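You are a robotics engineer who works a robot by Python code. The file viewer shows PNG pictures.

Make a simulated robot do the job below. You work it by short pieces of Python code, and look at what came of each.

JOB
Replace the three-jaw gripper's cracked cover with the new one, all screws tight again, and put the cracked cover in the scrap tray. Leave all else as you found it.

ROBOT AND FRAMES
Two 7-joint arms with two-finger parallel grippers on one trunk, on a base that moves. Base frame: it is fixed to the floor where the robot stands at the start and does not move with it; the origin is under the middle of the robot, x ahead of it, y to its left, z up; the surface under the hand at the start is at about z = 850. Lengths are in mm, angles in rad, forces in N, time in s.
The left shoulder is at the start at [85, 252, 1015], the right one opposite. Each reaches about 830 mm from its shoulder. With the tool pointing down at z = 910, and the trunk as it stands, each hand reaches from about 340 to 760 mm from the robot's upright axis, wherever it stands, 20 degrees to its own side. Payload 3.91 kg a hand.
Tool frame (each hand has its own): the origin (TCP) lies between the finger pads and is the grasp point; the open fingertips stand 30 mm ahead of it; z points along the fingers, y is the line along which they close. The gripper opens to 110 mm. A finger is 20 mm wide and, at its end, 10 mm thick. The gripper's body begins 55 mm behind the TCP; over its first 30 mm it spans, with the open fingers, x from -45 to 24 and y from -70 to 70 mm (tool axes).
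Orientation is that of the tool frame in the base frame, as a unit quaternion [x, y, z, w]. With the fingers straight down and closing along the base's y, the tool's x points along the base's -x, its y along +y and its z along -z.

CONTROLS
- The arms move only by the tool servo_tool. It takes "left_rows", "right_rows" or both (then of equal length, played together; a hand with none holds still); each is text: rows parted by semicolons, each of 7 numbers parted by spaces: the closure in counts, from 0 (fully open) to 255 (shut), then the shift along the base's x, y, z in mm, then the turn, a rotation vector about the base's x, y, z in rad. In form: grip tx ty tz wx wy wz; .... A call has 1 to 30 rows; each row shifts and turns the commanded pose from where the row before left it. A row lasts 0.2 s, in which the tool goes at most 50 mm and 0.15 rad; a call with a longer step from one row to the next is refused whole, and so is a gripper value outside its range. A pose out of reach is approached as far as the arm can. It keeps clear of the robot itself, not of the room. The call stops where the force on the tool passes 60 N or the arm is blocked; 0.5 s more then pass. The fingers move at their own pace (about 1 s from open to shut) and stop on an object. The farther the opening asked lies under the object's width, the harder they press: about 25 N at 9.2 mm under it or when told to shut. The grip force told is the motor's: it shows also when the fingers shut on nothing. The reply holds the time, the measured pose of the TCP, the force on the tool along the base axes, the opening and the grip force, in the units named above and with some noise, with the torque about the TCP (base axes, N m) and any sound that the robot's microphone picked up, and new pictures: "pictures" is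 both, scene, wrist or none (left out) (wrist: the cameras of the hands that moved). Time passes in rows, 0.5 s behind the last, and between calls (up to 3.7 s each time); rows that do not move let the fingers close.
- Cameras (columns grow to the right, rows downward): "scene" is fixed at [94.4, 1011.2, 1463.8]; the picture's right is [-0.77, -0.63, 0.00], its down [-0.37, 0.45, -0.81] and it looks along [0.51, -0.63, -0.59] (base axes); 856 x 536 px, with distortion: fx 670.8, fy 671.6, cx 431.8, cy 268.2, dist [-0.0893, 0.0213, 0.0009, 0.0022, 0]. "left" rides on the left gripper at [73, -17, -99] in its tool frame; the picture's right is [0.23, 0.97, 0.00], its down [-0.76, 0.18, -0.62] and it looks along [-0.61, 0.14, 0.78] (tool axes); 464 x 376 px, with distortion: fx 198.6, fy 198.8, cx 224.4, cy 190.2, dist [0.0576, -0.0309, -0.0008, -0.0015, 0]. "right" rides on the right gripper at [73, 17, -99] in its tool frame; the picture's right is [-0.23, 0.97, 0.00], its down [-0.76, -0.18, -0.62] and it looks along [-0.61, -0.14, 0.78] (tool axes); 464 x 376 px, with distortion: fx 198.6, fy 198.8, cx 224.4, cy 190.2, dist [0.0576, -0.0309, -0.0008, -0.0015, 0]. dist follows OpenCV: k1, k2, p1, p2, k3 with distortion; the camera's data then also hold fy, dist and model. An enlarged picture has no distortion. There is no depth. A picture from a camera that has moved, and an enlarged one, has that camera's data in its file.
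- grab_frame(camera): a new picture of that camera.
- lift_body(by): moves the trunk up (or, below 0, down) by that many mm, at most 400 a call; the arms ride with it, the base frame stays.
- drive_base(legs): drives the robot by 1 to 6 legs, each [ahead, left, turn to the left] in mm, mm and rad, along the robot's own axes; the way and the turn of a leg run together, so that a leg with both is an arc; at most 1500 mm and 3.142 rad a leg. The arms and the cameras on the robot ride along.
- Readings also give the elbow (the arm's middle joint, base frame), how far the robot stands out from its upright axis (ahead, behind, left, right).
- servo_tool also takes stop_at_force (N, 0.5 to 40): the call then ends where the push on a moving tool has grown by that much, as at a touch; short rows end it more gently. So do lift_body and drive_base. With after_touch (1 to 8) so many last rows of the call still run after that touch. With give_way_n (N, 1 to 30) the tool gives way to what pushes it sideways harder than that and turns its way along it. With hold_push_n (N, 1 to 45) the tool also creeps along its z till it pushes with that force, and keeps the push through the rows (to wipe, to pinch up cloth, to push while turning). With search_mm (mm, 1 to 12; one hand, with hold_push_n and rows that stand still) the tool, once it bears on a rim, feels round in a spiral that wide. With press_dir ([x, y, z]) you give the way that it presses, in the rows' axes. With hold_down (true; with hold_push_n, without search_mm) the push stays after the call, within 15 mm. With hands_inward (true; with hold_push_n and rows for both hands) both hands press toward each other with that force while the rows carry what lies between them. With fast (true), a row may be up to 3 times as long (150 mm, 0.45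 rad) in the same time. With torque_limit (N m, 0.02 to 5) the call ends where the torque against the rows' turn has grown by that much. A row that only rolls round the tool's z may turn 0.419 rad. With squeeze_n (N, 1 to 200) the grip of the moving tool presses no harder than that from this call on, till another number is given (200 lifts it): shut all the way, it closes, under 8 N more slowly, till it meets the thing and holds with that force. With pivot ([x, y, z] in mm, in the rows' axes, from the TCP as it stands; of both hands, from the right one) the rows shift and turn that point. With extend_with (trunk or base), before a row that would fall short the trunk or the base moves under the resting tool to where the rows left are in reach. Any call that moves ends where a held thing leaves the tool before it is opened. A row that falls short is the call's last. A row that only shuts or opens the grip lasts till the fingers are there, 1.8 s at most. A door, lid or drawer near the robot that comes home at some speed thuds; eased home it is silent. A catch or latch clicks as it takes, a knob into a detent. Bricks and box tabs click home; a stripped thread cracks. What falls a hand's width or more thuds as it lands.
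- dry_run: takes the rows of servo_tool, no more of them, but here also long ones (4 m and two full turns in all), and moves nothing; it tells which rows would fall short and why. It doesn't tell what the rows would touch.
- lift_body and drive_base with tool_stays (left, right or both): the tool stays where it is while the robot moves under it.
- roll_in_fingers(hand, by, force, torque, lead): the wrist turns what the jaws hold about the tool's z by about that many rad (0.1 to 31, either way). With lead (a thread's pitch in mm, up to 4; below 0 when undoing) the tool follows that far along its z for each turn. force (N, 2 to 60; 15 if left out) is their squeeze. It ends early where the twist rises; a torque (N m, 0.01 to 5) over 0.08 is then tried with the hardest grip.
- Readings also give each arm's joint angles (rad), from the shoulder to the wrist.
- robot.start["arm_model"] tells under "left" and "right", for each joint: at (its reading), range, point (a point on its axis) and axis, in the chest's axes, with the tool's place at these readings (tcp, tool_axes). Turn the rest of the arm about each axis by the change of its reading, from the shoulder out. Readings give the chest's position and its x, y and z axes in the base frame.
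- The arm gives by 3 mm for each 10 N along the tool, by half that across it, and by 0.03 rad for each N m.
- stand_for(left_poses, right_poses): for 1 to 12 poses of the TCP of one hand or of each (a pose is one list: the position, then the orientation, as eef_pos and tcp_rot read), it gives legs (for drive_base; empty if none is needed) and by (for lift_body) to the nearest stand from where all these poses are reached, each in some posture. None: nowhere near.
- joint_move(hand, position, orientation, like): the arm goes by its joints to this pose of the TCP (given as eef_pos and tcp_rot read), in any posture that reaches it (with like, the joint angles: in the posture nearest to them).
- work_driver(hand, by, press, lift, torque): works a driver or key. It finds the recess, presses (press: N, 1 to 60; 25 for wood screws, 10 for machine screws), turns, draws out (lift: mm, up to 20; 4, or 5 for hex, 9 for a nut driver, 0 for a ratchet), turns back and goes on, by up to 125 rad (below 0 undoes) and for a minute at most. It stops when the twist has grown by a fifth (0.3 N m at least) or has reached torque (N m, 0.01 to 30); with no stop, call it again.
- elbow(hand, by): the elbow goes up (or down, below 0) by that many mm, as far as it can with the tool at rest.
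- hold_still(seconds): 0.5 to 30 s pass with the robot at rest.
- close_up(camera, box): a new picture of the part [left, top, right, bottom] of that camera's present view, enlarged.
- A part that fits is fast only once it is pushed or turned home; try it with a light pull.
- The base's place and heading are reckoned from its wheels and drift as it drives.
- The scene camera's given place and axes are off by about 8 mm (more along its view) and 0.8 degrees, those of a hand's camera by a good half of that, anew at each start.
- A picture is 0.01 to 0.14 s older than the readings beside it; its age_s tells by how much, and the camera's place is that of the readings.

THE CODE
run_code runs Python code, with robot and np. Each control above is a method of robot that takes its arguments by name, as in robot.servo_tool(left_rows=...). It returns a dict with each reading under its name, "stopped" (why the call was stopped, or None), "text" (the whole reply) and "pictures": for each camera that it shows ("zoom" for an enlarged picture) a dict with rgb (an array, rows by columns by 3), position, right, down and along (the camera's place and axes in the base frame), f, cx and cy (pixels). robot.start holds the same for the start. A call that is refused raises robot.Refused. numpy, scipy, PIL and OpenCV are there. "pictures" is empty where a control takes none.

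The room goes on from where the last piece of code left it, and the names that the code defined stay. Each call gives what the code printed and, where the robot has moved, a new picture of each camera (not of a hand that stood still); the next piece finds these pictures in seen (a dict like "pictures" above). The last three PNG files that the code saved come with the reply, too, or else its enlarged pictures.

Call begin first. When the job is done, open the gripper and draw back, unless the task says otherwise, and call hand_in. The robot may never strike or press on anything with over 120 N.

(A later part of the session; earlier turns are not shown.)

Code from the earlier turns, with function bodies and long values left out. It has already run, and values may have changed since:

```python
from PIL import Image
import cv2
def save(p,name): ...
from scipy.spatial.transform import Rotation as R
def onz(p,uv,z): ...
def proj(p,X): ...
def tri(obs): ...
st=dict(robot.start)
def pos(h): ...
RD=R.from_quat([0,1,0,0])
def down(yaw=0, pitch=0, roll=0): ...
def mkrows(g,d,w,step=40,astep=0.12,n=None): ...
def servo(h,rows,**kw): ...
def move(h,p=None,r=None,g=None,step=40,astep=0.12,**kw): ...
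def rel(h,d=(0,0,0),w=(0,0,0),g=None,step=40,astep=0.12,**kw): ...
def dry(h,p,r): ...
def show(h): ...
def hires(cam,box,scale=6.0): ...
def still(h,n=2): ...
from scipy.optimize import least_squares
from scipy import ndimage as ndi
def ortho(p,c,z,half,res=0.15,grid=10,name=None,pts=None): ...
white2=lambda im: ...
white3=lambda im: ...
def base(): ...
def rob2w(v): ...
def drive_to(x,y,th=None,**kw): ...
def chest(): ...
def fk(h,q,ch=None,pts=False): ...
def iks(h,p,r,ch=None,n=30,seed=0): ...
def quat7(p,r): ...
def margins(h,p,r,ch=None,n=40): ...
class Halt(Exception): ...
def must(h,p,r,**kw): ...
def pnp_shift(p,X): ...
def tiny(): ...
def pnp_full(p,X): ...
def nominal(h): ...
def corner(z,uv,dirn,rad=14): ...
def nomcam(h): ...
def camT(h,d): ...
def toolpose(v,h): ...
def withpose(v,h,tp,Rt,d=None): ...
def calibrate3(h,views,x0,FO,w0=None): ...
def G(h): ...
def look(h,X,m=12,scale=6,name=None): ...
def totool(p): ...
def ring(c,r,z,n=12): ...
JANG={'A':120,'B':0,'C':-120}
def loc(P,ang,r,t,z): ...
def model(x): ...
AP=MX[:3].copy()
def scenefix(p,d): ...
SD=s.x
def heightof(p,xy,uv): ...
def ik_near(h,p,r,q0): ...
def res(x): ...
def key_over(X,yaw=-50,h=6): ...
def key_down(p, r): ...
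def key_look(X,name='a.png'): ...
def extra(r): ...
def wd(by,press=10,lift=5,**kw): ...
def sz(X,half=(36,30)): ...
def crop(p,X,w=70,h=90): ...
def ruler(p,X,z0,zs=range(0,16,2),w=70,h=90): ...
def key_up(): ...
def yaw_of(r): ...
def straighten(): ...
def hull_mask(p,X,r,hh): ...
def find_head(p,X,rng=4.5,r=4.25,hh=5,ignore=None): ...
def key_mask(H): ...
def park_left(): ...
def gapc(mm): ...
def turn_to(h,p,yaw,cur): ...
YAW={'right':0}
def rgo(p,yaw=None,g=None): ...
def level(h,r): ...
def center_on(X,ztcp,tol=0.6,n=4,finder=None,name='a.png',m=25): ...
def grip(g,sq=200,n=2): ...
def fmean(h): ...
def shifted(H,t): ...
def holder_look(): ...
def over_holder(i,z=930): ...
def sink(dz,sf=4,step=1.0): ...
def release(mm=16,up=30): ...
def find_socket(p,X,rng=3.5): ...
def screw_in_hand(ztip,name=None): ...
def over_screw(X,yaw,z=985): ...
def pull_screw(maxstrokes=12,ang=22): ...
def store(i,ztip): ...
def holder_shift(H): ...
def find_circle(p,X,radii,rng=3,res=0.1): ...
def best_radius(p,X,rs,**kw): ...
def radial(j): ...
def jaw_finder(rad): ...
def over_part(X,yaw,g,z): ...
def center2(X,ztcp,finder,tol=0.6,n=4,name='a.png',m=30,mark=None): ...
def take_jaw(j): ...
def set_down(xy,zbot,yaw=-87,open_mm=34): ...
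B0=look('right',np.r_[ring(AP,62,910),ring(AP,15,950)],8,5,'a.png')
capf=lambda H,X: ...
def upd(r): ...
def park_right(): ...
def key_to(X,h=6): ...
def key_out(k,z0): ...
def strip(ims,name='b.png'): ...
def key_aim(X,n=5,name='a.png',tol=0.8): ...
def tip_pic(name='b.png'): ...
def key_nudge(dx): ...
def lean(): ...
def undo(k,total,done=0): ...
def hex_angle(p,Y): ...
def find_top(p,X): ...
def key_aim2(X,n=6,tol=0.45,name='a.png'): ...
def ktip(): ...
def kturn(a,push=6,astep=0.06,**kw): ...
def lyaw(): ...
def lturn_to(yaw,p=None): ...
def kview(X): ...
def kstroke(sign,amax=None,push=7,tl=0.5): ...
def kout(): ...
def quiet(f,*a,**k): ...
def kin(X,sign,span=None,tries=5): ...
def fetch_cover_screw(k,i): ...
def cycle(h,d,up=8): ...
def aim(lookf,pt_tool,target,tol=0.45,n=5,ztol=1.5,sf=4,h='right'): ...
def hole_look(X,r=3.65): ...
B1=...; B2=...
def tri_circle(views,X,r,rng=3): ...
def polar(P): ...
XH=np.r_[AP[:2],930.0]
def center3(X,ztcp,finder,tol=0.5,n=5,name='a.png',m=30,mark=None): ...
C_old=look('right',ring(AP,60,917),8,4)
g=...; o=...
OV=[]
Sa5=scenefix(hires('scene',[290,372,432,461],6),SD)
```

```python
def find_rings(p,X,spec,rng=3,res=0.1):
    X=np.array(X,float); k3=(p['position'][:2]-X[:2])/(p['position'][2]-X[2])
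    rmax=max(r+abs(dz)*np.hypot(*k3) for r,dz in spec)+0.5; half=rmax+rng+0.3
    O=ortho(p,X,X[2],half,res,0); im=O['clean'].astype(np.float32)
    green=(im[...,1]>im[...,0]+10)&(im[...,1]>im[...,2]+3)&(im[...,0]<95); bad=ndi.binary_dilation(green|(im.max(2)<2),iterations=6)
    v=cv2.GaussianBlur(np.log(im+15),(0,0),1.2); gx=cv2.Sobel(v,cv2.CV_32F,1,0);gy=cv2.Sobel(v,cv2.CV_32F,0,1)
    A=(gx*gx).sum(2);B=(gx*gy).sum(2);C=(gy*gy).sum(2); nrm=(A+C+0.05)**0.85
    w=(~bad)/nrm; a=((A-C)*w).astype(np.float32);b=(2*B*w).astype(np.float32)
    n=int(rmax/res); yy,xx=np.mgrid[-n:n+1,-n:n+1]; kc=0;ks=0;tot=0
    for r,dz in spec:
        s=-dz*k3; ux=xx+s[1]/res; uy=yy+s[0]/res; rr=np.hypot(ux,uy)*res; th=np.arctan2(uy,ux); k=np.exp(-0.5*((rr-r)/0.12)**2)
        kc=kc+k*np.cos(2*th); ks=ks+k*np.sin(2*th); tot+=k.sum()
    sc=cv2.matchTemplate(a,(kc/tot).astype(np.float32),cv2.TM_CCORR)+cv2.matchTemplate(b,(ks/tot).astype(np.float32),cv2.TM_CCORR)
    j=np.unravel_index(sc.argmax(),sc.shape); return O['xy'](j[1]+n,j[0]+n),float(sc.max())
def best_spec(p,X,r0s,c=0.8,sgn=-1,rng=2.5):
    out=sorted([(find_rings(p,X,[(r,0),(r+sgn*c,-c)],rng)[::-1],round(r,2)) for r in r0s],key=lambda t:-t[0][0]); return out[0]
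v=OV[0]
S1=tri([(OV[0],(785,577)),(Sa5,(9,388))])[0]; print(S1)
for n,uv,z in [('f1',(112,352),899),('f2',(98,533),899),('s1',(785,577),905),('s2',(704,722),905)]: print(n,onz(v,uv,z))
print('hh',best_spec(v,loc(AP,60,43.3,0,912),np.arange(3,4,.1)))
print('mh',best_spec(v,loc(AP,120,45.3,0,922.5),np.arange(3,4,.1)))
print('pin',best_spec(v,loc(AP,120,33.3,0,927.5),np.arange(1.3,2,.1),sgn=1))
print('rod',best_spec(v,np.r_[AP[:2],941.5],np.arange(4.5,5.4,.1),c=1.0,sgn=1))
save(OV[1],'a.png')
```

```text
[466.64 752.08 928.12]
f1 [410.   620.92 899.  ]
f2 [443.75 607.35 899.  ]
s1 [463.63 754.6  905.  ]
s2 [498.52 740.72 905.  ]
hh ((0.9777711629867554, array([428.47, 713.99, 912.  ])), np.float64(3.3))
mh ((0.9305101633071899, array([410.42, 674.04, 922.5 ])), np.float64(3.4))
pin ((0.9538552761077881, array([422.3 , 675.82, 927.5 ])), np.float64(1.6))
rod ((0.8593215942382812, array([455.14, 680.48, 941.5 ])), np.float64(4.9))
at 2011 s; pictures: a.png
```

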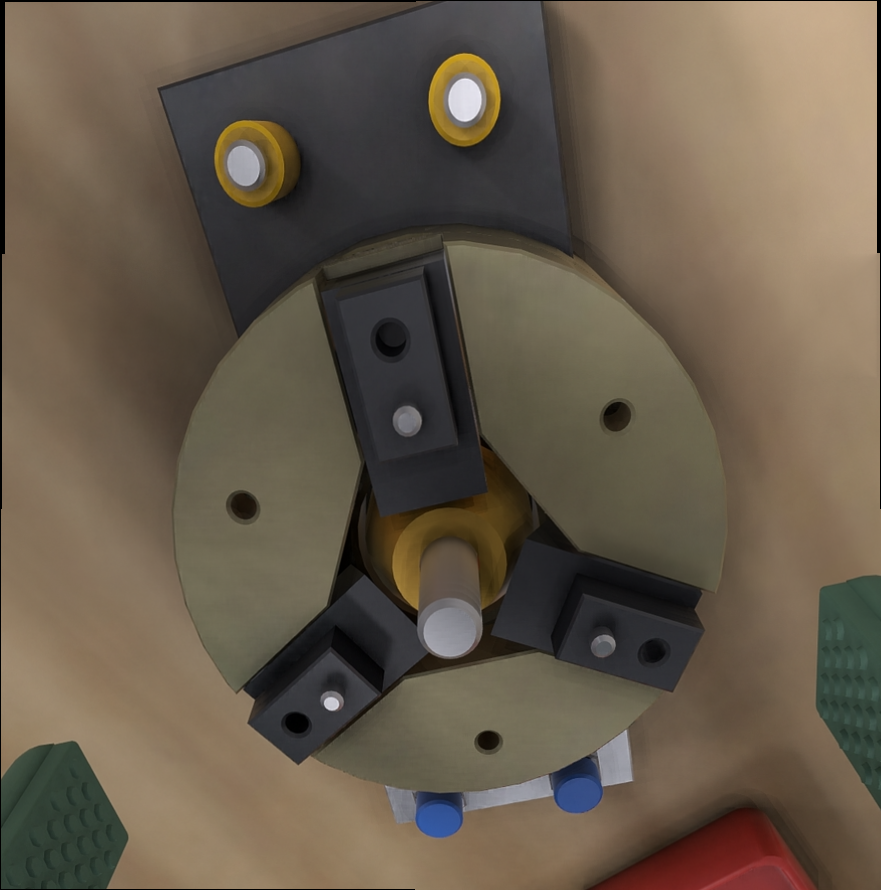

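```python
LM={};SP={}
for n,a,b in [('f1',(112,352),(578,793)),('f2',(98,533),(439,819)),('s1',(785,577),(464,100)),('s2',(704,722),(243,163))]:
    LM[n]=tri([(OV[0],a),(OV[1],b)])[0]
print('f',best_spec(OV[0],LM['f1'],np.arange(5,7.2,.15),sgn=1,c=0.6),'s',best_spec(OV[1],LM['s1'],np.arange(2,3.4,.1),sgn=1,c=0.7))
rf=best_spec(OV[0],LM['f1'],np.arange(5,7.2,.15),sgn=1,c=0.6)[1]; rs_=best_spec(OV[1],LM['s1'],np.arange(2,3.4,.1),sgn=1,c=0.7)[1]
for n in('f1','f2'): SP[n]=[(rf,0),(rf+.6,-.6)]
for n in('s1','s2'): SP[n]=[(rs_,0),(rs_+.7,-.7)]
for j,a in JANG.items():
    LM['m'+j]=loc(AP,a,45.3,0,922.5);SP['m'+j]=[(3.35,0),(2.55,-.8)]
    LM['p'+j]=loc(AP,a,33.3,0,927.5);SP['p'+j]=[(1.6,0),(2.45,-.85)]
for k,a in(('h1',180),('h2',60),('h3',-60)): LM[k]=loc(AP,a,43.3,0,912);SP[k]=[(3.3,0),(2.5,-.8)]
LM['rod']=np.r_[AP[:2],941.5];SP['rod']=[(4.9,0),(5.95,-1.05)]
def detect(p,keys,rng=3,thr=0.45):
    o={}
    for k in keys:
        u=proj(p,LM[k])[0]
        if not(20<u[0]<p['rgb'].shape[1]-20 and 20<u[1]<p['rgb'].shape[0]-20): continue
        Y,sc=find_rings(p,LM[k],SP[k],rng)
        if sc>thr: o[k]=(proj(p,Y)[0],sc)
    return o
keys=list(LM); nohh=[k for k in keys if k[0]!='h']
VS=OV+[B0,B1,B2]; OBS=[detect(v,keys) for v in OV]+[detect(B0,[k for k in nohh if k!='rod'])]+[detect(v,nohh) for v in(B1,B2)]
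print([len(o) for o in OBS])
def res(x):
    X=x[:3*len(keys)].reshape(-1,3);E=x[3*len(keys):].reshape(-1,6);out=[]
    for v,o,e in zip(VS,OBS,E):
        q=withpose(v,'right',v['tp']+e[:3],R.from_rotvec(e[3:])*v['tq'])
        out.append(((proj(q,X[[keys.index(k) for k in o]])-np.array([o[k][0] for k in o]))/0.7).ravel())
    out.append((E/np.array([.5,.5,.5,.001,.001,.001])).ravel()); return np.concatenate(out)
s=least_squares(res,np.r_[np.ravel([LM[k] for k in keys]),np.zeros(6*len(VS))],loss='soft_l1',x_scale='jac'); print('rms',np.sqrt(np.mean(s.fun**2)),np.abs(s.fun).max())
for k,X in zip(keys,s.x[:3*len(keys)].reshape(-1,3)): LM[k]=X
CEN=np.mean([LM[k] for k in('h1','h2','h3')],0); print(CEN, s.x[3*len(keys):].reshape(-1,6)[:,:3])
for k in keys: d=LM[k]-CEN; print(k,LM[k],'r %.2f a %.2f'%(np.hypot(d[0],d[1]),np.degrees(np.arctan2(d[1],d[0]))),sum(k in o for o in OBS))
```

```text
f ((0.12770545482635498, array([429.09, 595.83, 855.43])), np.float64(5.0)) s ((0.11730659008026123, array([492.77, 757.15, 869.99])), np.float64(3.2))
[10, 10, 10, 6, 7, 7]
rms 0.4506965213414351 1.6971233583873164
[455.52 680.95 911.27] [[ 0.05  0.47  0.42]
 [-0.73  0.45 -0.25]
 [ 0.11 -0.36 -0.4 ]
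 [ 0.47 -0.39 -0.  ]
 [-0.14  0.5  -0.03]
 [ 0.05 -0.85  0.28]]
f1 [434.37 606.14 879.06] r 77.75 a -105.79 0
f2 [424.98 607.2  910.7 ] r 79.83 a -112.50 0
s1 [423.02 776.82 845.49] r 101.22 a 108.73 0
s2 [462.64 703.79 920.48] r 23.92 a 72.70 0
mA [410.6  674.5  922.21] r 45.39 a -171.83 6
pA [422.5  676.25 927.18] r 33.35 a -171.90 6
mB [472.08 722.85 922.15] r 45.05 a 68.43 6
pB [467.62 711.69 927.2 ] r 33.03 a 68.51 6
mC [482.99 645.74 922.25] r 44.66 a -52.05 6
pC [475.55 655.12 927.17] r 32.68 a -52.21 6
h1 [439.69 640.92 911.35] r 43.05 a -111.58 3
h2 [428.8  714.68 911.27] r 43.03 a 128.39 3
h3 [498.08 687.26 911.18] r 43.02 a 8.43 3
rod [455.63 680.85 941.03] r 0.15 a -42.41 5
at 2011 s; pictures: none, as the robot has not moved
```

```python
E=s.x[3*len(keys):].reshape(-1,6)
VQ=[withpose(v,'right',v['tp']+e[:3],R.from_rotvec(e[3:])*v['tq']) for v,e in zip(VS,E)]
for n,a,b in [('f2',(98,533),(578,793)),('f1',(112,352),(439,819)),('s2',(704,722),(464,100)),('s1',(785,577),(243,163))]:
    LM[n],e=tri([(VQ[0],a),(VQ[1],b)]); print(n,LM[n],e)
bf=best_spec(VQ[0],LM['f1'],np.arange(5,7.2,.15),sgn=1,c=0.6); bs=best_spec(VQ[1],LM['s1'],np.arange(2,3.4,.1),sgn=1,c=0.7); print(bf,bs)
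for n in('f1','f2'): SP[n]=[(bf[1],0),(bf[1]+.6,-.6)]
for n in('s1','s2'): SP[n]=[(bs[1],0),(bs[1]+.7,-.7)]
for n in('f1','f2','s1','s2'):
    ob=[(v,detect(v,[n],2,0.35)) for v in VQ]; ob=[(v,o[n][0]) for v,o in ob if n in o]
    LM[n],e=tri(ob); print(n,LM[n],np.round(e,2))
def register(H,keys,rng=3,thr=0.4,verbose=True):
    o=detect(H,keys,rng,thr)
    if not o: print('  no landmarks'); return H
    def f(t):
        q=dict(H);q['position']=H['position']+t; return np.r_[((proj(q,np.array([LM[k] for k in o]))-np.array([o[k][0] for k in o]))/0.8).ravel(),(t-TB)/0.6]
    s=least_squares(f,np.zeros(3),loss='soft_l1')
    if verbose: print('  reg',s.x,list(o),'res %.1f'%np.abs(s.fun[:-3]).max(),end='')
    return shifted(H,s.x)
TB=np.zeros(3)
NC=np.array([782,100,862.])
rgo([480,620,1015],-130); rgo([560,400,1015],-60)
for y in (-60,-30,-90,-120): print(y,dry('right',[780,100,990],down(y)))
```

```text
f2 [445.71 605.24 894.41] [np.float64(0.6266306868675965), np.float64(0.6266306868674727)]
f1 [410.69 619.98 896.2 ] [np.float64(0.3801747849275841), np.float64(0.3801747849276081)]
s2 [500.03 741.92 903.  ] [np.float64(0.010718380378530502), np.float64(0.010718380378280812)]
s1 [464.72 756.15 902.84] [np.float64(0.1298346674017725), np.float64(0.12983466740191393)]
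((0.9081383943557739, array([411.15, 619.65, 896.2 ])), np.float64(5.75)) ((0.9647095203399658, array([464.45, 755.98, 902.84])), np.float64(2.8))
f1 [410.97 620.02 897.42] [0.03 0.03 0.05 0.04 0.05]
f2 [446.32 606.01 897.52] [0.06 0.05 0.06 0.06 0.09]
s1 [464.77 755.83 904.25] [0.04 0.1  0.07]
s2 [500.14 741.88 904.29] [0.06 0.05 0.02 0.06]
-60 every row is in reach
-30 every row is in reach
-90 every row is in reach
-120 every row is in reach
at 2017 s; pictures: scene, right
```

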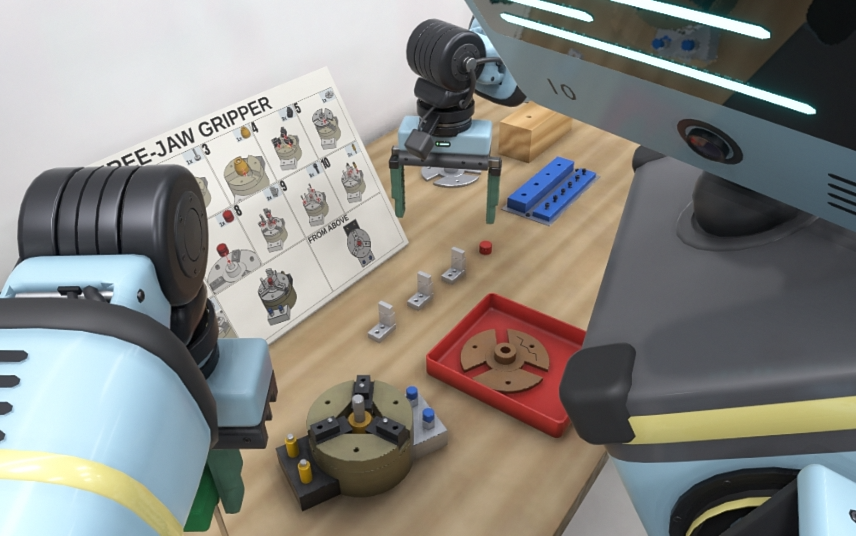

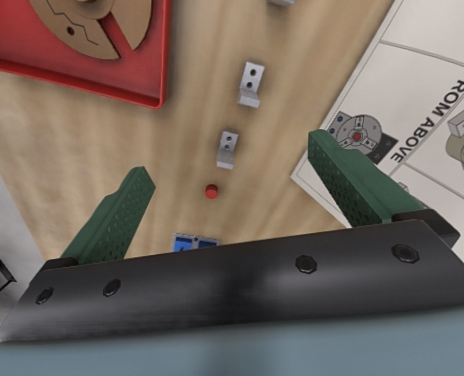

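```python
rgo([600,180,1000],-60); rgo([778,100,960],-60); still('right'); show('right'); print(st['right_elbow'])
N0=look('right',ring(NC,66,855),8,5,'a.png')
O=ortho(N0,NC,855.5,68,0.2,10,'b.png')
```

```text
right pos [778.2  99.  960.4] rot err vs down [  0.    -0.24 -60.  ] F [0.3, -0.2, 0.3] T [0.03, 0.0, 0.01] gap 109.8 gf 0.1 q [2.068, 0.944, -1.408, 0.616, -1.707, 1.663, -2.133]
[476.4, 138.6, 1125.6]
at 2021 s; pictures: scene, right, a.png, b.png
```

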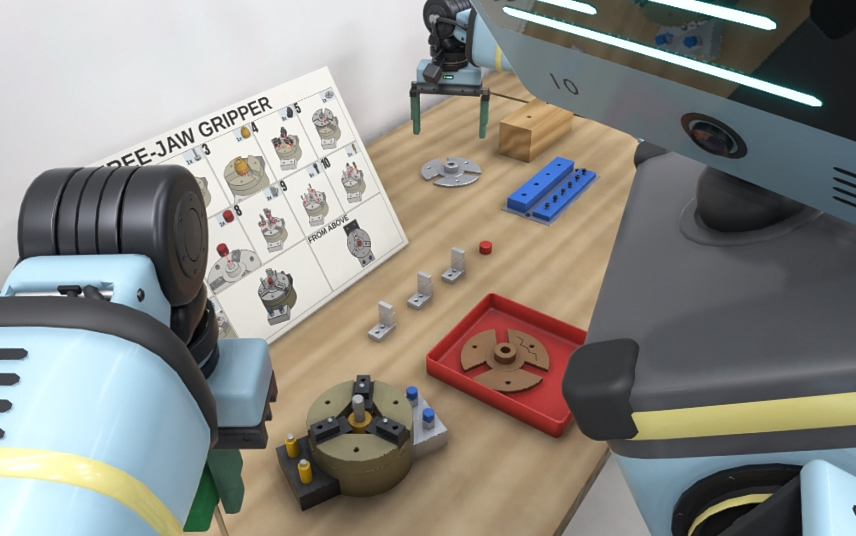

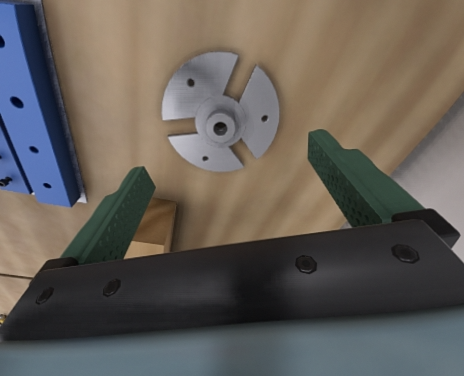

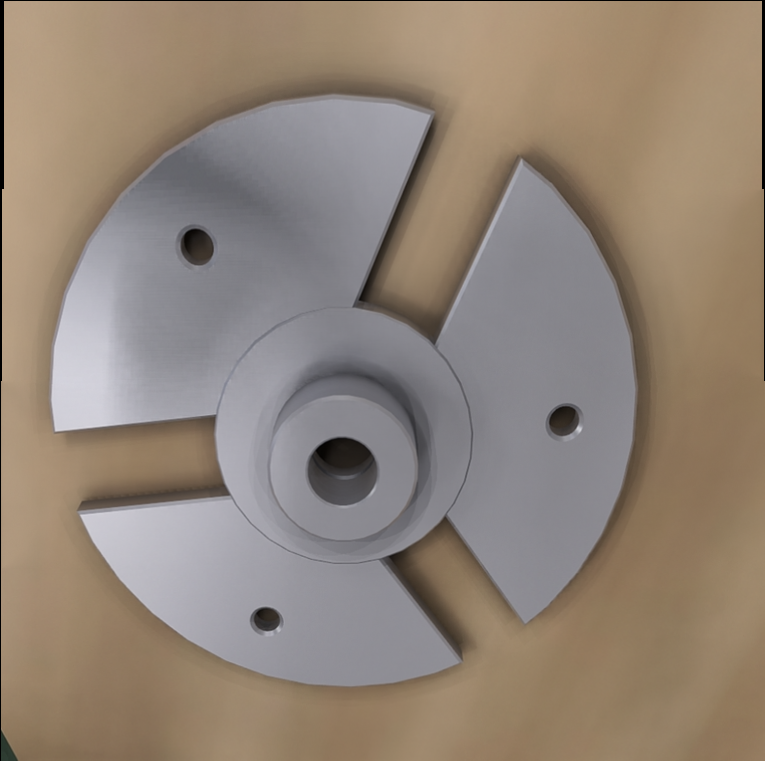

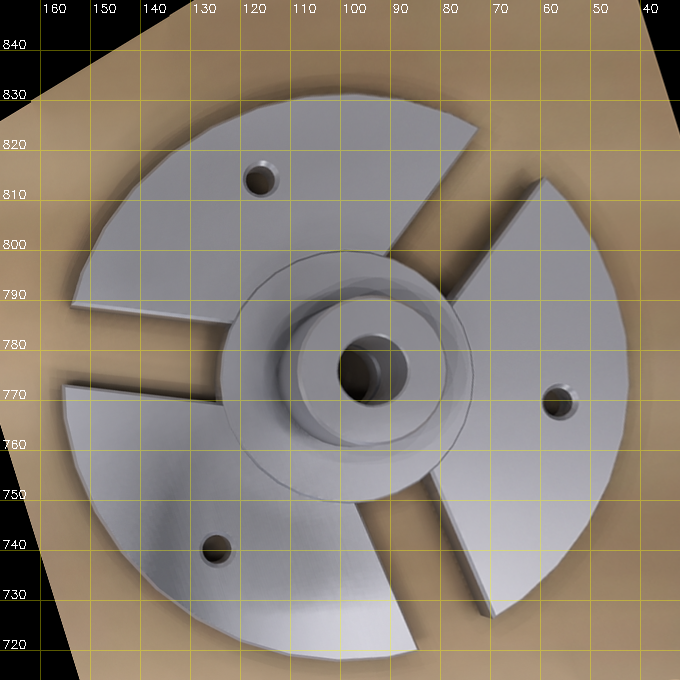

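```python
CH=[(3.65,0),(2.85,-.8)]
def cover_pose(p,c,z,ang,rng=3,zprior=1.0,verbose=True):
    """c centre, z top plane, ang = angle of one screw hole (deg), in p's frame with z up"""
    def pts(x): return np.array([[x[0]+43.03*np.cos(np.radians(x[3]+a)),x[1]+43.03*np.sin(np.radians(x[3]+a)),x[2]] for a in(0,120,240)])
    x0=np.r_[c[:2],z,ang]; ob=[];ids=[];scs=[]
    for i,X in enumerate(pts(x0)):
        Y,sc=find_rings(p,X,CH,rng); scs.append(round(sc,2))
        if sc>0.35: ob.append(proj(p,Y)[0]);ids.append(i)
    s=least_squares(lambda x:np.r_[((proj(p,pts(x)[ids])-np.array(ob))/0.5).ravel(),(x[2]-z)/zprior],x0)
    if verbose: print('  cover',s.x,scs,'res %.1f'%np.abs(s.fun).max())
    return s.x
x=cover_pose(N0,[774.8,98.8],855.5,23.2,zprior=3)
yawN=x[3]+60-180; print(yawN)
rgo([x[0],x[1],945],yawN,g=gapc(40)); still('right')
def ncf(H,X):
    xx=cover_pose(H,X,x[2],x[3]); return np.r_[xx[:2],x[2]],1.0
XN=np.r_[x[:2],x[2]]
H,Y,d=center3(XN,x[2]+37.3,ncf,m=72,mark=lambda Y:ring(Y,57,Y[2],60),tol=0.5,name=None)
print(yaw_of(H['tq']))
grip(255,200); print('gap',st['right_finger_gap'],fmean('right'))
rel('right',[0,0,15],step=2); rel('right',[0,0,45],step=8); print(fmean('right'))
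def upright(p):
    # picture in a tool-fixed frame with z up (x' = -tool x, y' = tool y), origin at the TCP
    return withpose(p,p['cam'],np.zeros(3),RD)
Hn=look('right',pos('right')+np.array([[60*np.cos(t),60*np.sin(t),-37] for t in np.linspace(0,6.3,12)]),8,5,'a.png')
cin=cover_pose(upright(Hn),[0,0],-37.3,0,zprior=3); print('old:'); cold=cover_pose(upright(C_old),[0,0],-37.3,0,zprior=3)
```

```text
cover [774.7   98.85 855.68  23.27] [0.88, 0.77, 0.95] res 0.2
-96.7284616221942
  cover [774.46  98.76 855.24  23.42] [0.8, 1.04, 1.15] res 0.4
 off [  0.13  -1.46 -51.85] score 1.00
  cover [775.89  98.16 856.08  23.3 ] [0.78, 1.12, 0.9] res 1.0
 off [-0.05 -0.8   0.43] score 1.00
  cover [774.52  98.26 855.17  23.31] [0.8, 1.12, 0.97] res 0.5
 off [-0.1   0.41  0.93] score 1.00
-96.9487905695787
gap 27.7 [-1.2 -0.5 -0.3]
[ 0.   0.5 -5.2]
  cover [ -0.34   0.07 -36.91   0.21] [0.8, 0.59, 0.88] res 0.4
old:
  cover [  0.29  -0.07 -37.72   0.61] [0.99, 0.87, 0.91] res 0.5
at 2035 s; pictures: scene, right, a.png
```

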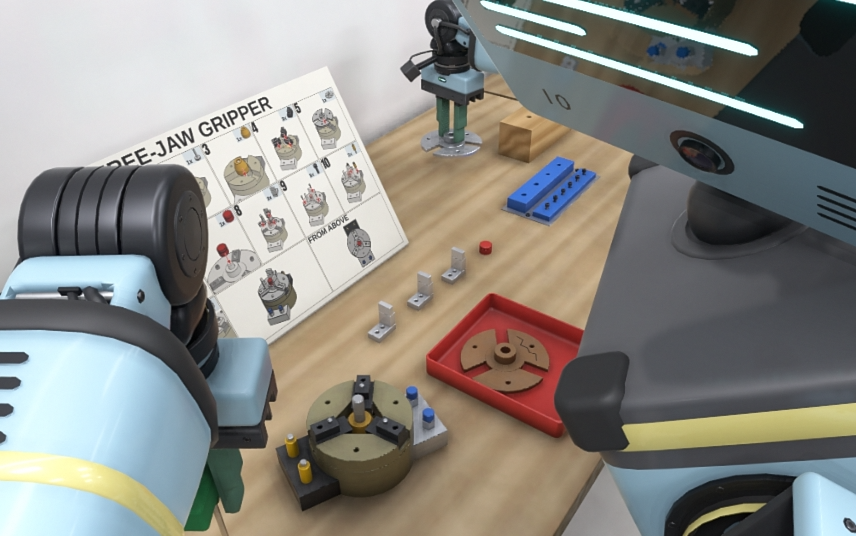

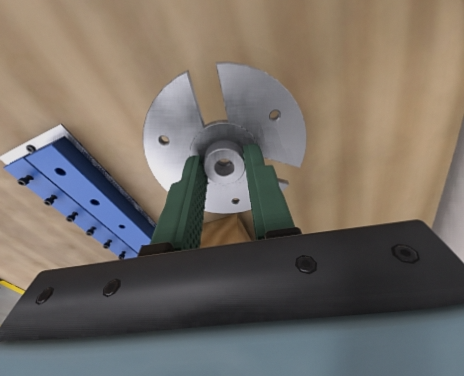

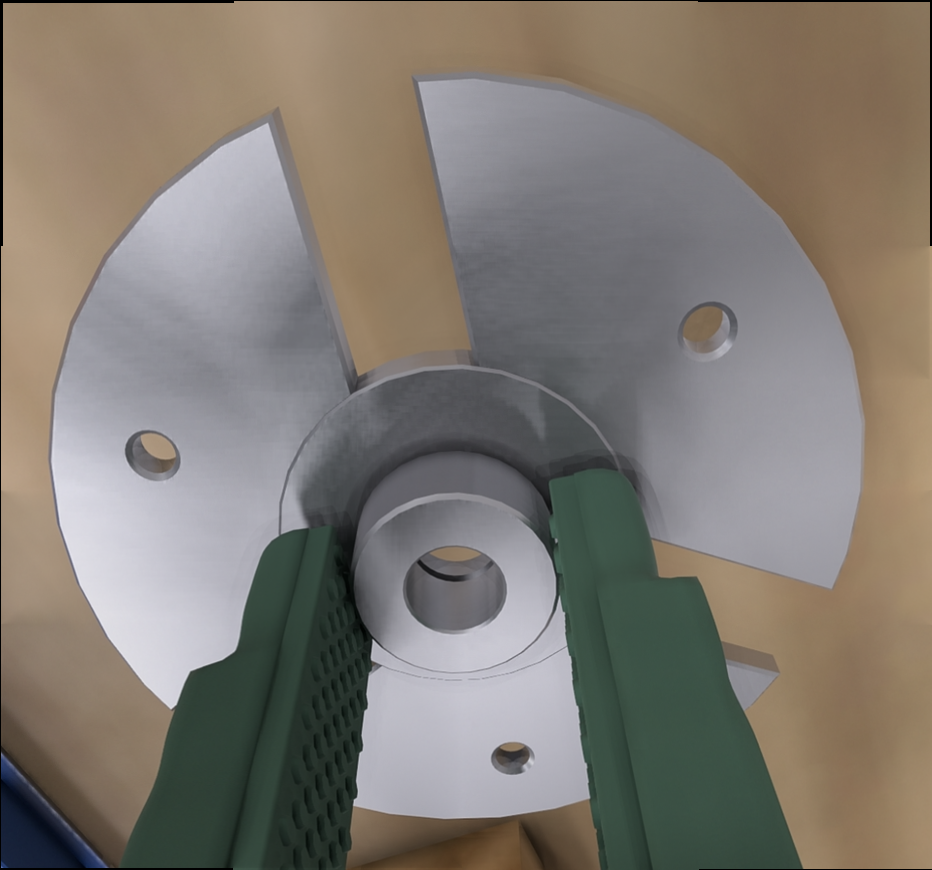

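```python
must('right',[760,100,1010],down(-97),step=15); must('right',[590,200,1015],down(-70),step=20); must('right',[520,480,1015],down(-25),step=20); must('right',[455.5,681,1015],down(8.2),step=15); YAW['right']=8.2; still('right')
Hn=look('right',pos('right')+np.array([[60*np.cos(t),60*np.sin(t),-37] for t in np.linspace(0,6.3,12)]),8,5)
cin=cover_pose(upright(Hn),[0,0],-37.3,0,zprior=3)
CP=np.array([-cin[0],cin[1],-cin[2]+6.0])
def asm_look(keys,r=88):
    def f():
        H=look('right',np.r_[ring(AP,r,900),ring(AP,60,935)],6,4.5); return register(H,keys)
    return f
H,d=aim(asm_look(['f1','f2','s1','s2','mA','pA']),CP,np.r_[LM['rod'][:2],946],tol=0.4); print('yaw',yaw_of(H['tq']))
save(H,'a.png'); save(sz(XH),'b.png')
```

```text
cover [ -0.33   0.04 -36.83   0.18] [0.66, 0.61, 0.65] res 0.4
  reg [0.39 0.23 0.33] ['f1', 'mA', 'pA'] res 0.5  off [  2.55   0.61 -26.92]
  reg [ 0.28 -0.1   0.02] ['f1', 'f2', 's1', 's2', 'mA', 'pA'] res 0.8  off [-1.15  0.25  0.12]
  reg [-0.28  0.17 -0.01] ['f1', 's1', 's2', 'mA', 'pA'] res 1.3  off [-0.1   0.46 -0.02]
  reg [ 0.05 -0.06  0.21] ['f1', 's2', 'mA', 'pA'] res 0.3  off [ 0.15 -0.08 -0.44]
yaw 8.287216986737787
at 2053 s; pictures: scene, right, a.png, b.png
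```

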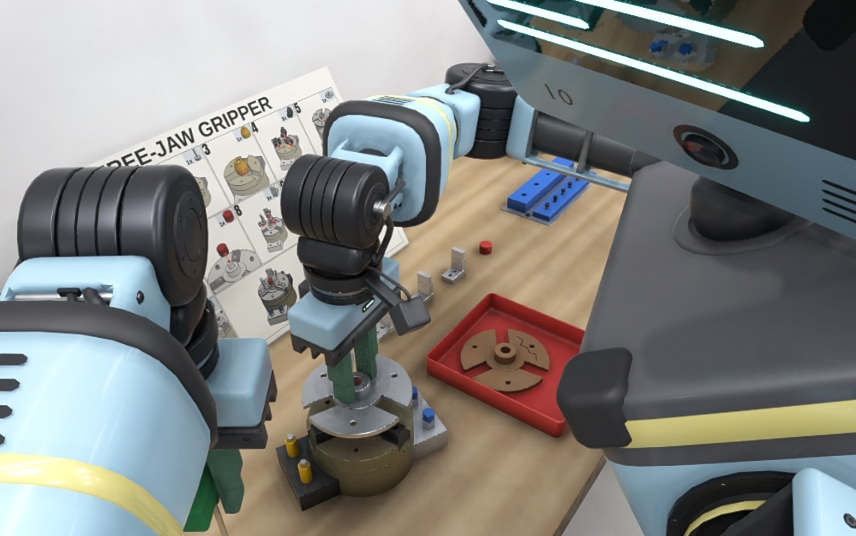

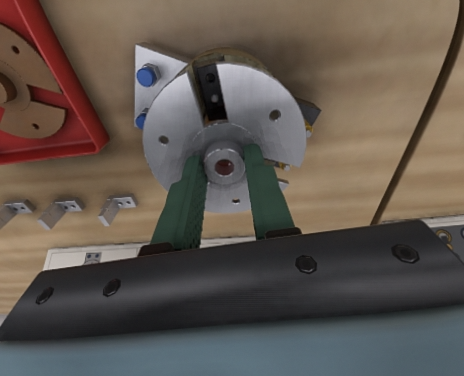

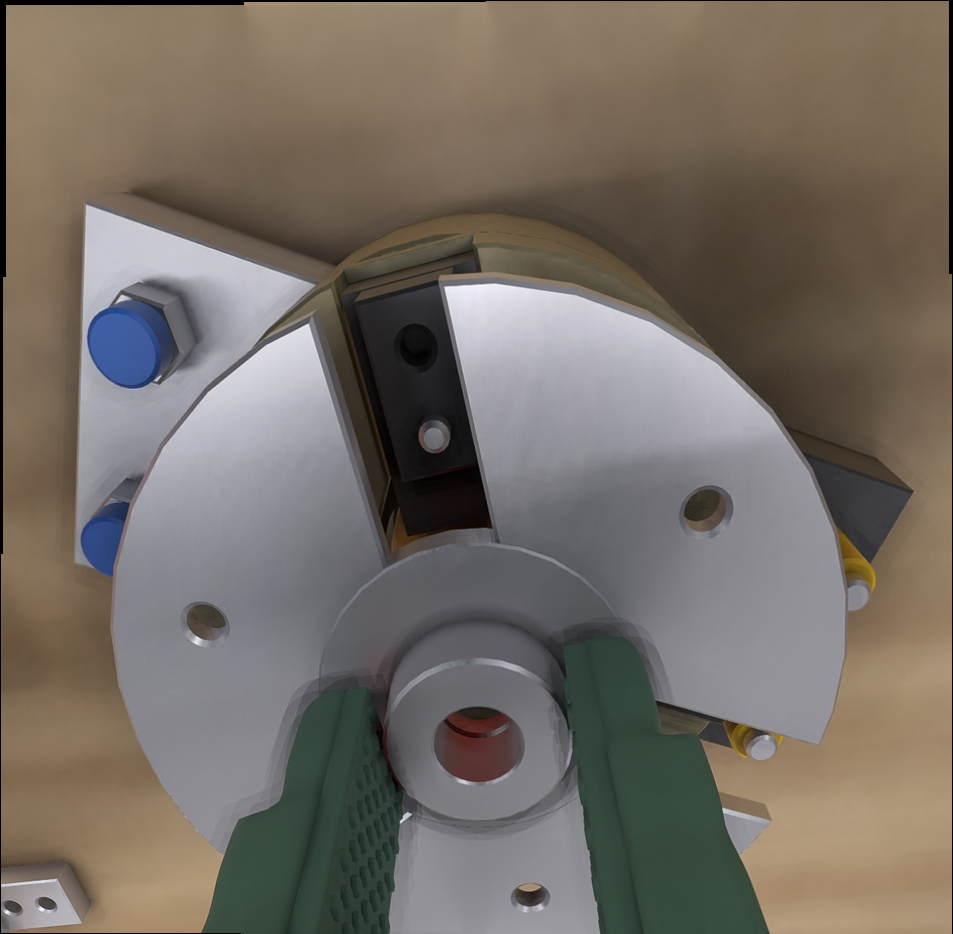

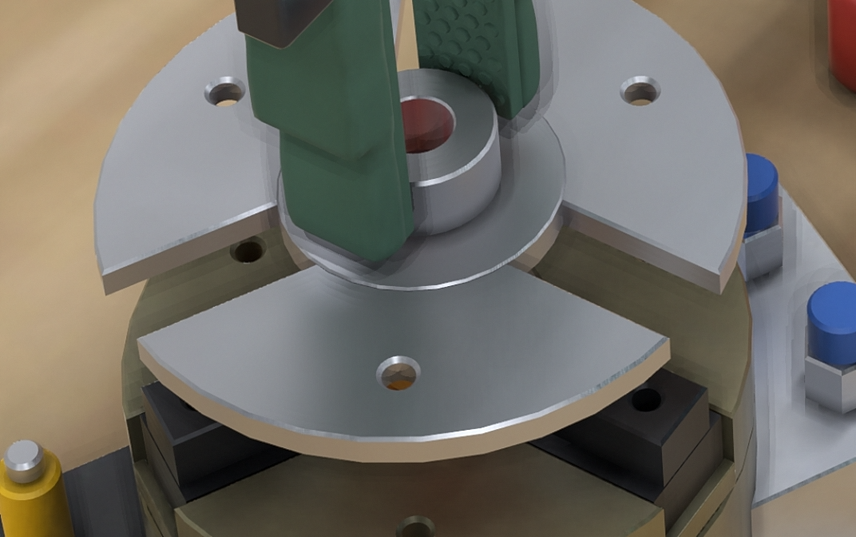

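```python
AL=asm_look(['f1','f2','s1','s2','mA','pA','mB','pB'])
g,o=sink(20,sf=4,step=1.2)
if not o['stopped']:
    H=AL(); d=np.r_[CEN[:2],926]-(H['tp']+H['tq'].apply(CP)); print(' off',d,yaw_of(H['tq']))
    if np.hypot(*d[:2])>0.5:
        cycle('right',[d[0],d[1],0],up=5); H=AL(); d=np.r_[CEN[:2],926]-(H['tp']+H['tq'].apply(CP)); print(' off',d)
    g,o=sink(20,sf=6,step=1.0)
H=AL(); print(' bottom at',H['tp']+H['tq'].apply(CP)); x=cover_pose(H,CEN,917.4,8.4,zprior=3); print(x-np.r_[CEN[:2],917.4,8.41])
save(sz(XH),'b.png')
```

```text
sank 21.4 of 20.0 F [-0.3  0.3 -4.7] tcp [455.89 681.64 967.71]
  reg [ 0.06 -0.22  0.44] ['f1', 'f2', 's1', 's2', 'mA', 'pA', 'mB'] res 1.0 off [-0.31 -0.19  0.69] 8.346236356392623
STOPPED: stopped in row 8 (right hand): the force on the tool changed by as much as was asked; the comma
  sank 2.8 of 20.0 F [-0.1 -0.3 -5.6] tcp [455.57 681.63 964.89]
  reg [ 0.38 -0.08 -0.04] ['f1', 'f2', 's1', 's2', 'mA', 'pA', 'mB'] res 1.4 bottom at [455.81 681.31 922.02]
  cover [457.67 682.58 917.4    6.38] [0.06, 0.61, 0.3] res 0.0
[ 2.14  1.63 -0.   -2.03]
at 2060 s; pictures: scene, right, b.png
```

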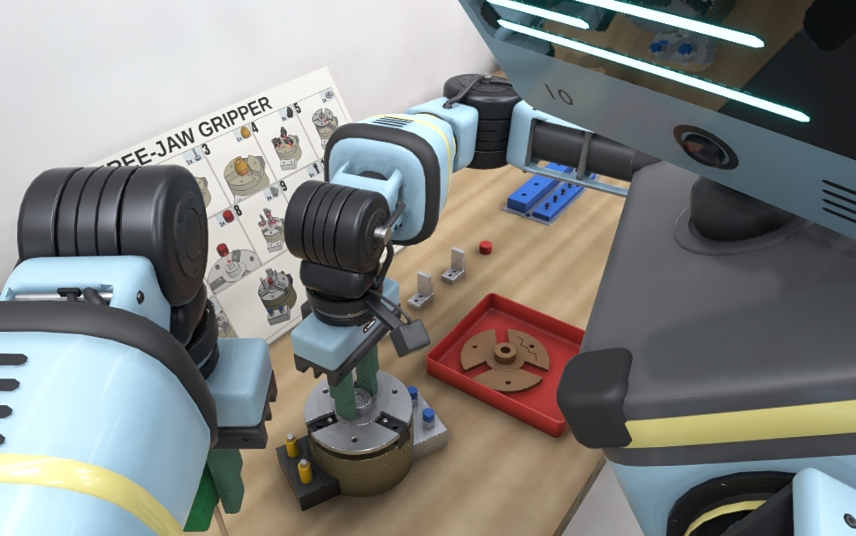

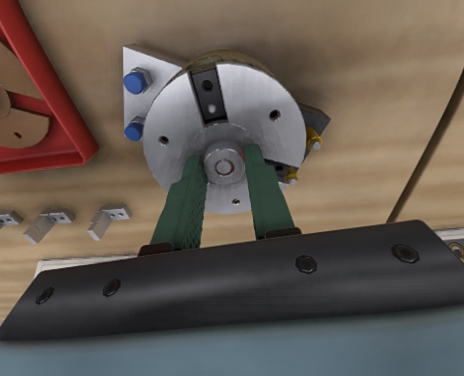

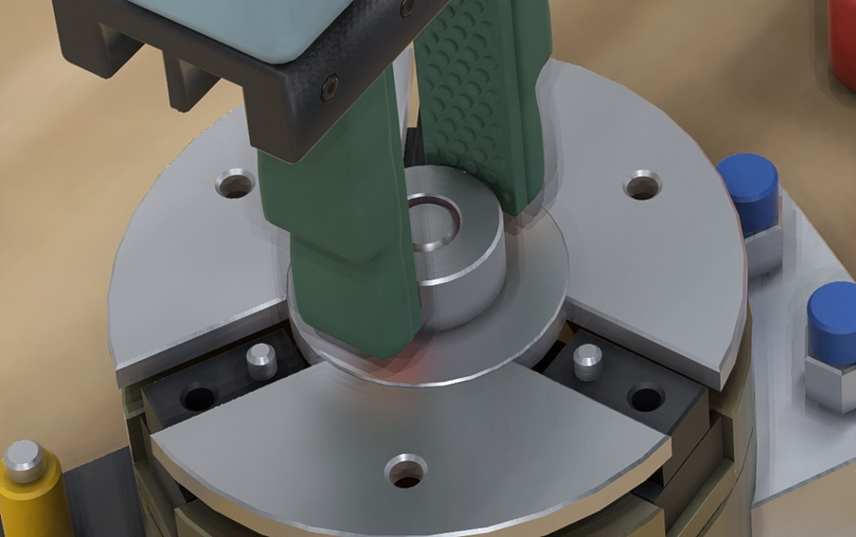

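```python
def jaw_ortho(p,ang,z,r0=20,r1=60,w=13,res=0.07,c=None):
    c=CEN if c is None else c
    a=np.radians(ang); e1=np.array([np.cos(a),np.sin(a),0]);e2=np.array([-np.sin(a),np.cos(a),0])
    rs=np.arange(r1,r0,-res);ts=np.arange(w,-w,-res); X=np.r_[c[:2],z]+rs[:,None,None]*e1+ts[None,:,None]*e2
    uv=proj(p,X.reshape(-1,3)).reshape(len(rs),len(ts),2).astype(np.float32); im=cv2.remap(p['rgb'],uv[...,0],uv[...,1],cv2.INTER_CUBIC)
    return im,(lambda r,t:(int(round((w-t)/res)),int(round((r1-r)/res))))
ims=[]
for v,ang in zip(VQ[:3],(188.41,68.41,-51.59)):
    im,f=jaw_ortho(v,ang,922.2); im=(255*(im/255.)**0.6).astype(np.uint8)
    for t in(-8,8): 
        for r in range(22,58,3): cv2.line(im,f(r,t),f(r+1,t),(255,0,0),1)
    for t in range(-10,10,2): cv2.line(im,f(25,t),f(25,t+.7),(255,0,0),1)
    ims.append(im)
Image.fromarray(np.hstack(ims)).save('a.png')
ims=[]; xN=cover_pose(N0,[774.8,98.8],855.5,23.2,zprior=3)
for k in range(3):
    im,f=jaw_ortho(N0,xN[3]+60+120*k,xN[2],c=xN)
    for t in(-8,8): 
        for r in range(22,58,3): cv2.line(im,f(r,t),f(r+1,t),(255,0,0),1)
    for t in range(-10,10,2): cv2.line(im,f(25,t),f(25,t+.7),(255,0,0),1)
    ims.append(im)
Image.fromarray(np.hstack(ims)).save('b.png')
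```

```text
cover [774.7   98.85 855.68  23.27] [0.88, 0.77, 0.95] res 0.2
at 2060 s; pictures: a.png, b.png
```

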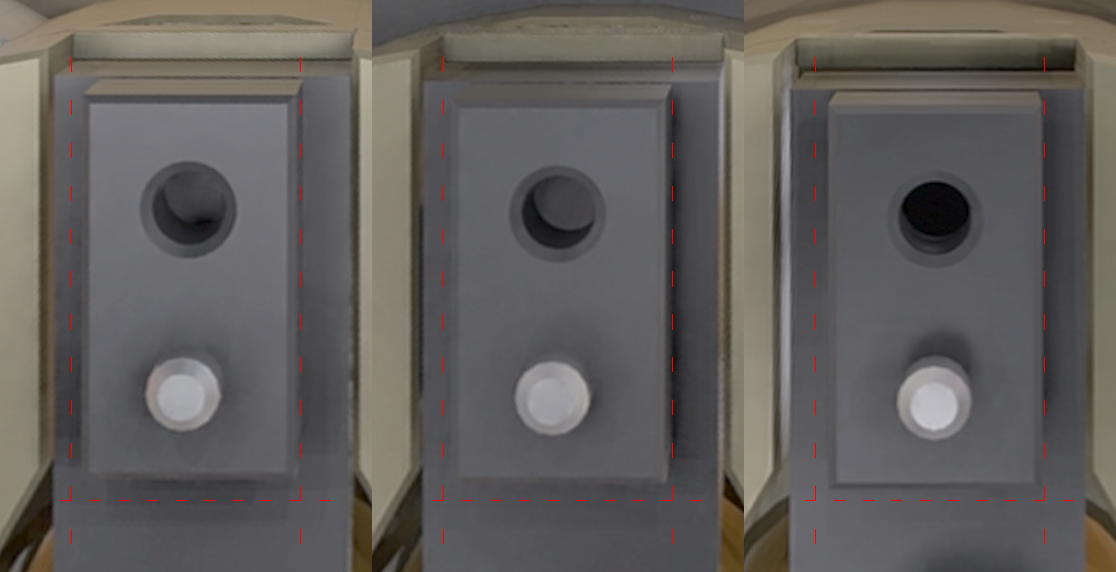

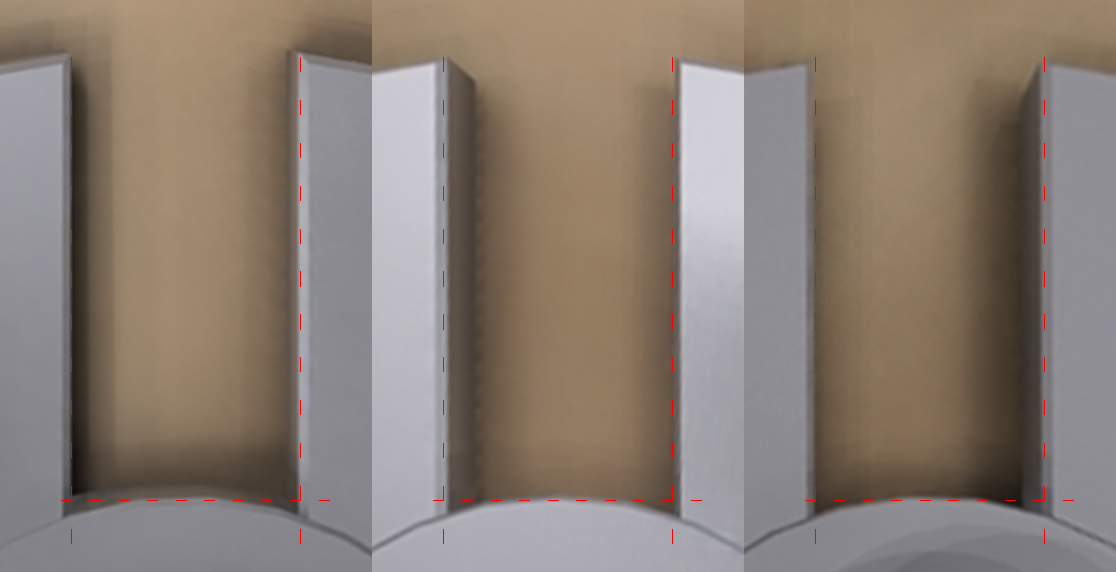

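```python
TC=np.r_[CEN[:2]+[-0.2,0.05],925.5]; YAW['right']=7.95
rel('right',[0,0,4],[0,0,np.radians(-0.4)],step=2); still('right')
for i in range(5):
    H=AL(); d=TC-(H['tp']+H['tq'].apply(CP)); print(' off',d,'yaw %.2f'%yaw_of(H['tq']))
    if np.hypot(*d[:2])<0.25 and i>0: break
    cycle('right',[d[0]*0.8,d[1]*0.8,d[2] if abs(d[2])>1 else 0],up=5)
g,o=sink(18,sf=8,step=1.0)
H=AL(); print(' bottom at',H['tp']+H['tq'].apply(CP)); save(sz(XH),'b.png')
```

```text
reg [0.   0.46 0.3 ] ['f1', 'f2', 's1', 's2', 'mA', 'pA', 'mB'] res 1.1 off [-0.66 -0.15 -0.46] yaw 7.79
  reg [ 0.99  0.11 -0.56] ['f1', 'f2', 's1', 's2', 'mA', 'pA', 'mB'] res 0.9 off [ 0.03 -0.02  0.09] yaw 7.81
STOPPED: stopped in row 18 (right hand): the force on the tool changed by as much as was asked; the comm
  sank 14.8 of 18.0 F [-0.7  0.1 -2.4] tcp [455.18 681.04 954.02]
  reg [-0.2   0.25  0.03] ['f1', 'f2', 's1', 's2', 'mA', 'pA', 'mB'] res 1.5 bottom at [454.84 681.18 911.23]
at 2068 s; pictures: scene, right, b.png
```

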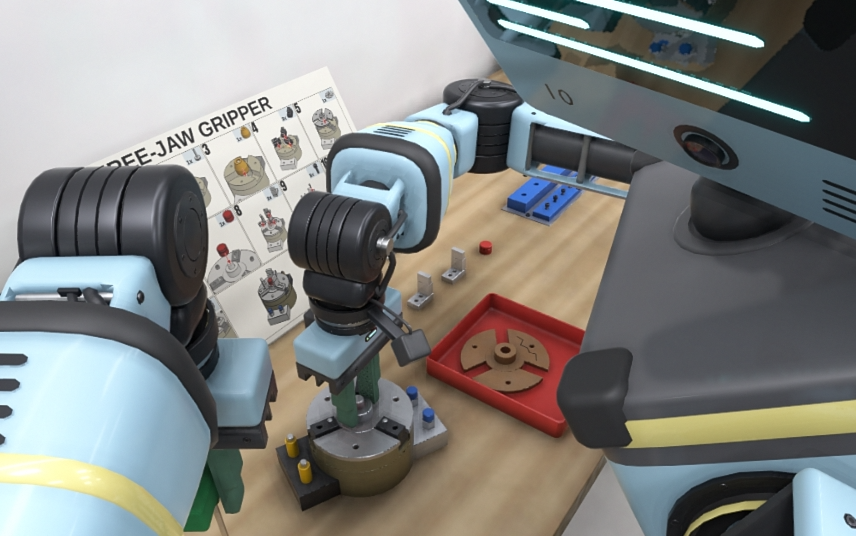

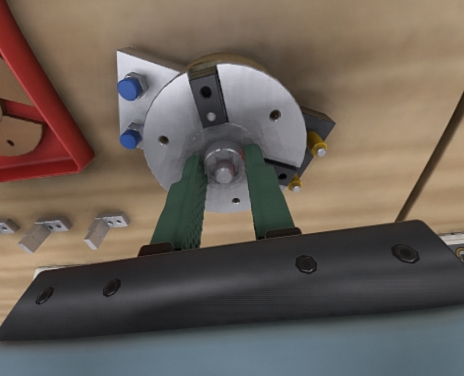

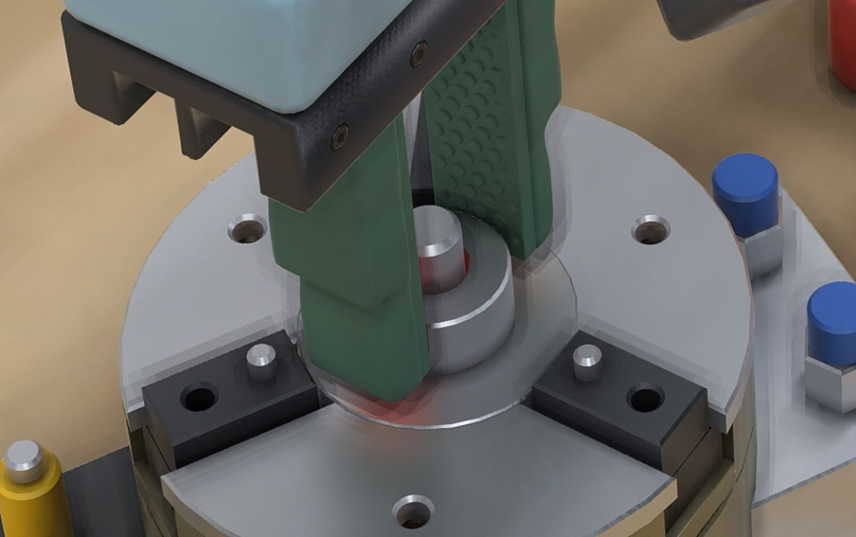

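```python
def cover_err(H):
    x=cover_pose(H,CEN,917.3,8.41,rng=2,zprior=0.15,verbose=False); e=x-np.r_[CEN[:2],917.3,8.41]
    hs_=[np.hypot(*(e[:2]+np.radians(e[3])*43*np.array([-np.sin(np.radians(a)),np.cos(np.radians(a))]))) for a in(248.4,128.4,8.4)]
    print(' cover err',e,'holes',np.round(hs_,2)); return e,max(hs_)
e,m=cover_err(H)
for i in range(4):
    if m<0.3: break
    servo('right',mkrows(255,[-e[0],-e[1],2.5],[0,0,np.radians(-e[3])],n=2)+mkrows(255,[0,0,0],[0,0,0],n=1)); sink(5,sf=6,step=0.8)
    H=AL(); e,m=cover_err(H)
```

```text
cover err [-0.73  0.22 -0.02 -0.48] holes [1.12 0.63 0.69]
STOPPED: stopped in row 7 (right hand): the force on the tool changed by as much as was asked; the comma
  sank 3.3 of 5.0 F [-0.2 -0.5 -3.6] tcp [456.23 680.7  954.13]
  reg [-0.32  0.37 -0.01] ['f1', 'f2', 's1', 's2', 'mA', 'pA', 'mB'] res 1.2 cover err [ 0.19 -0.02 -0.    0.08] holes [0.25 0.15 0.19]
at 2071 s; pictures: scene, 2200_zoom.png, 2201_zoom.png, 2202_zoom.png
```

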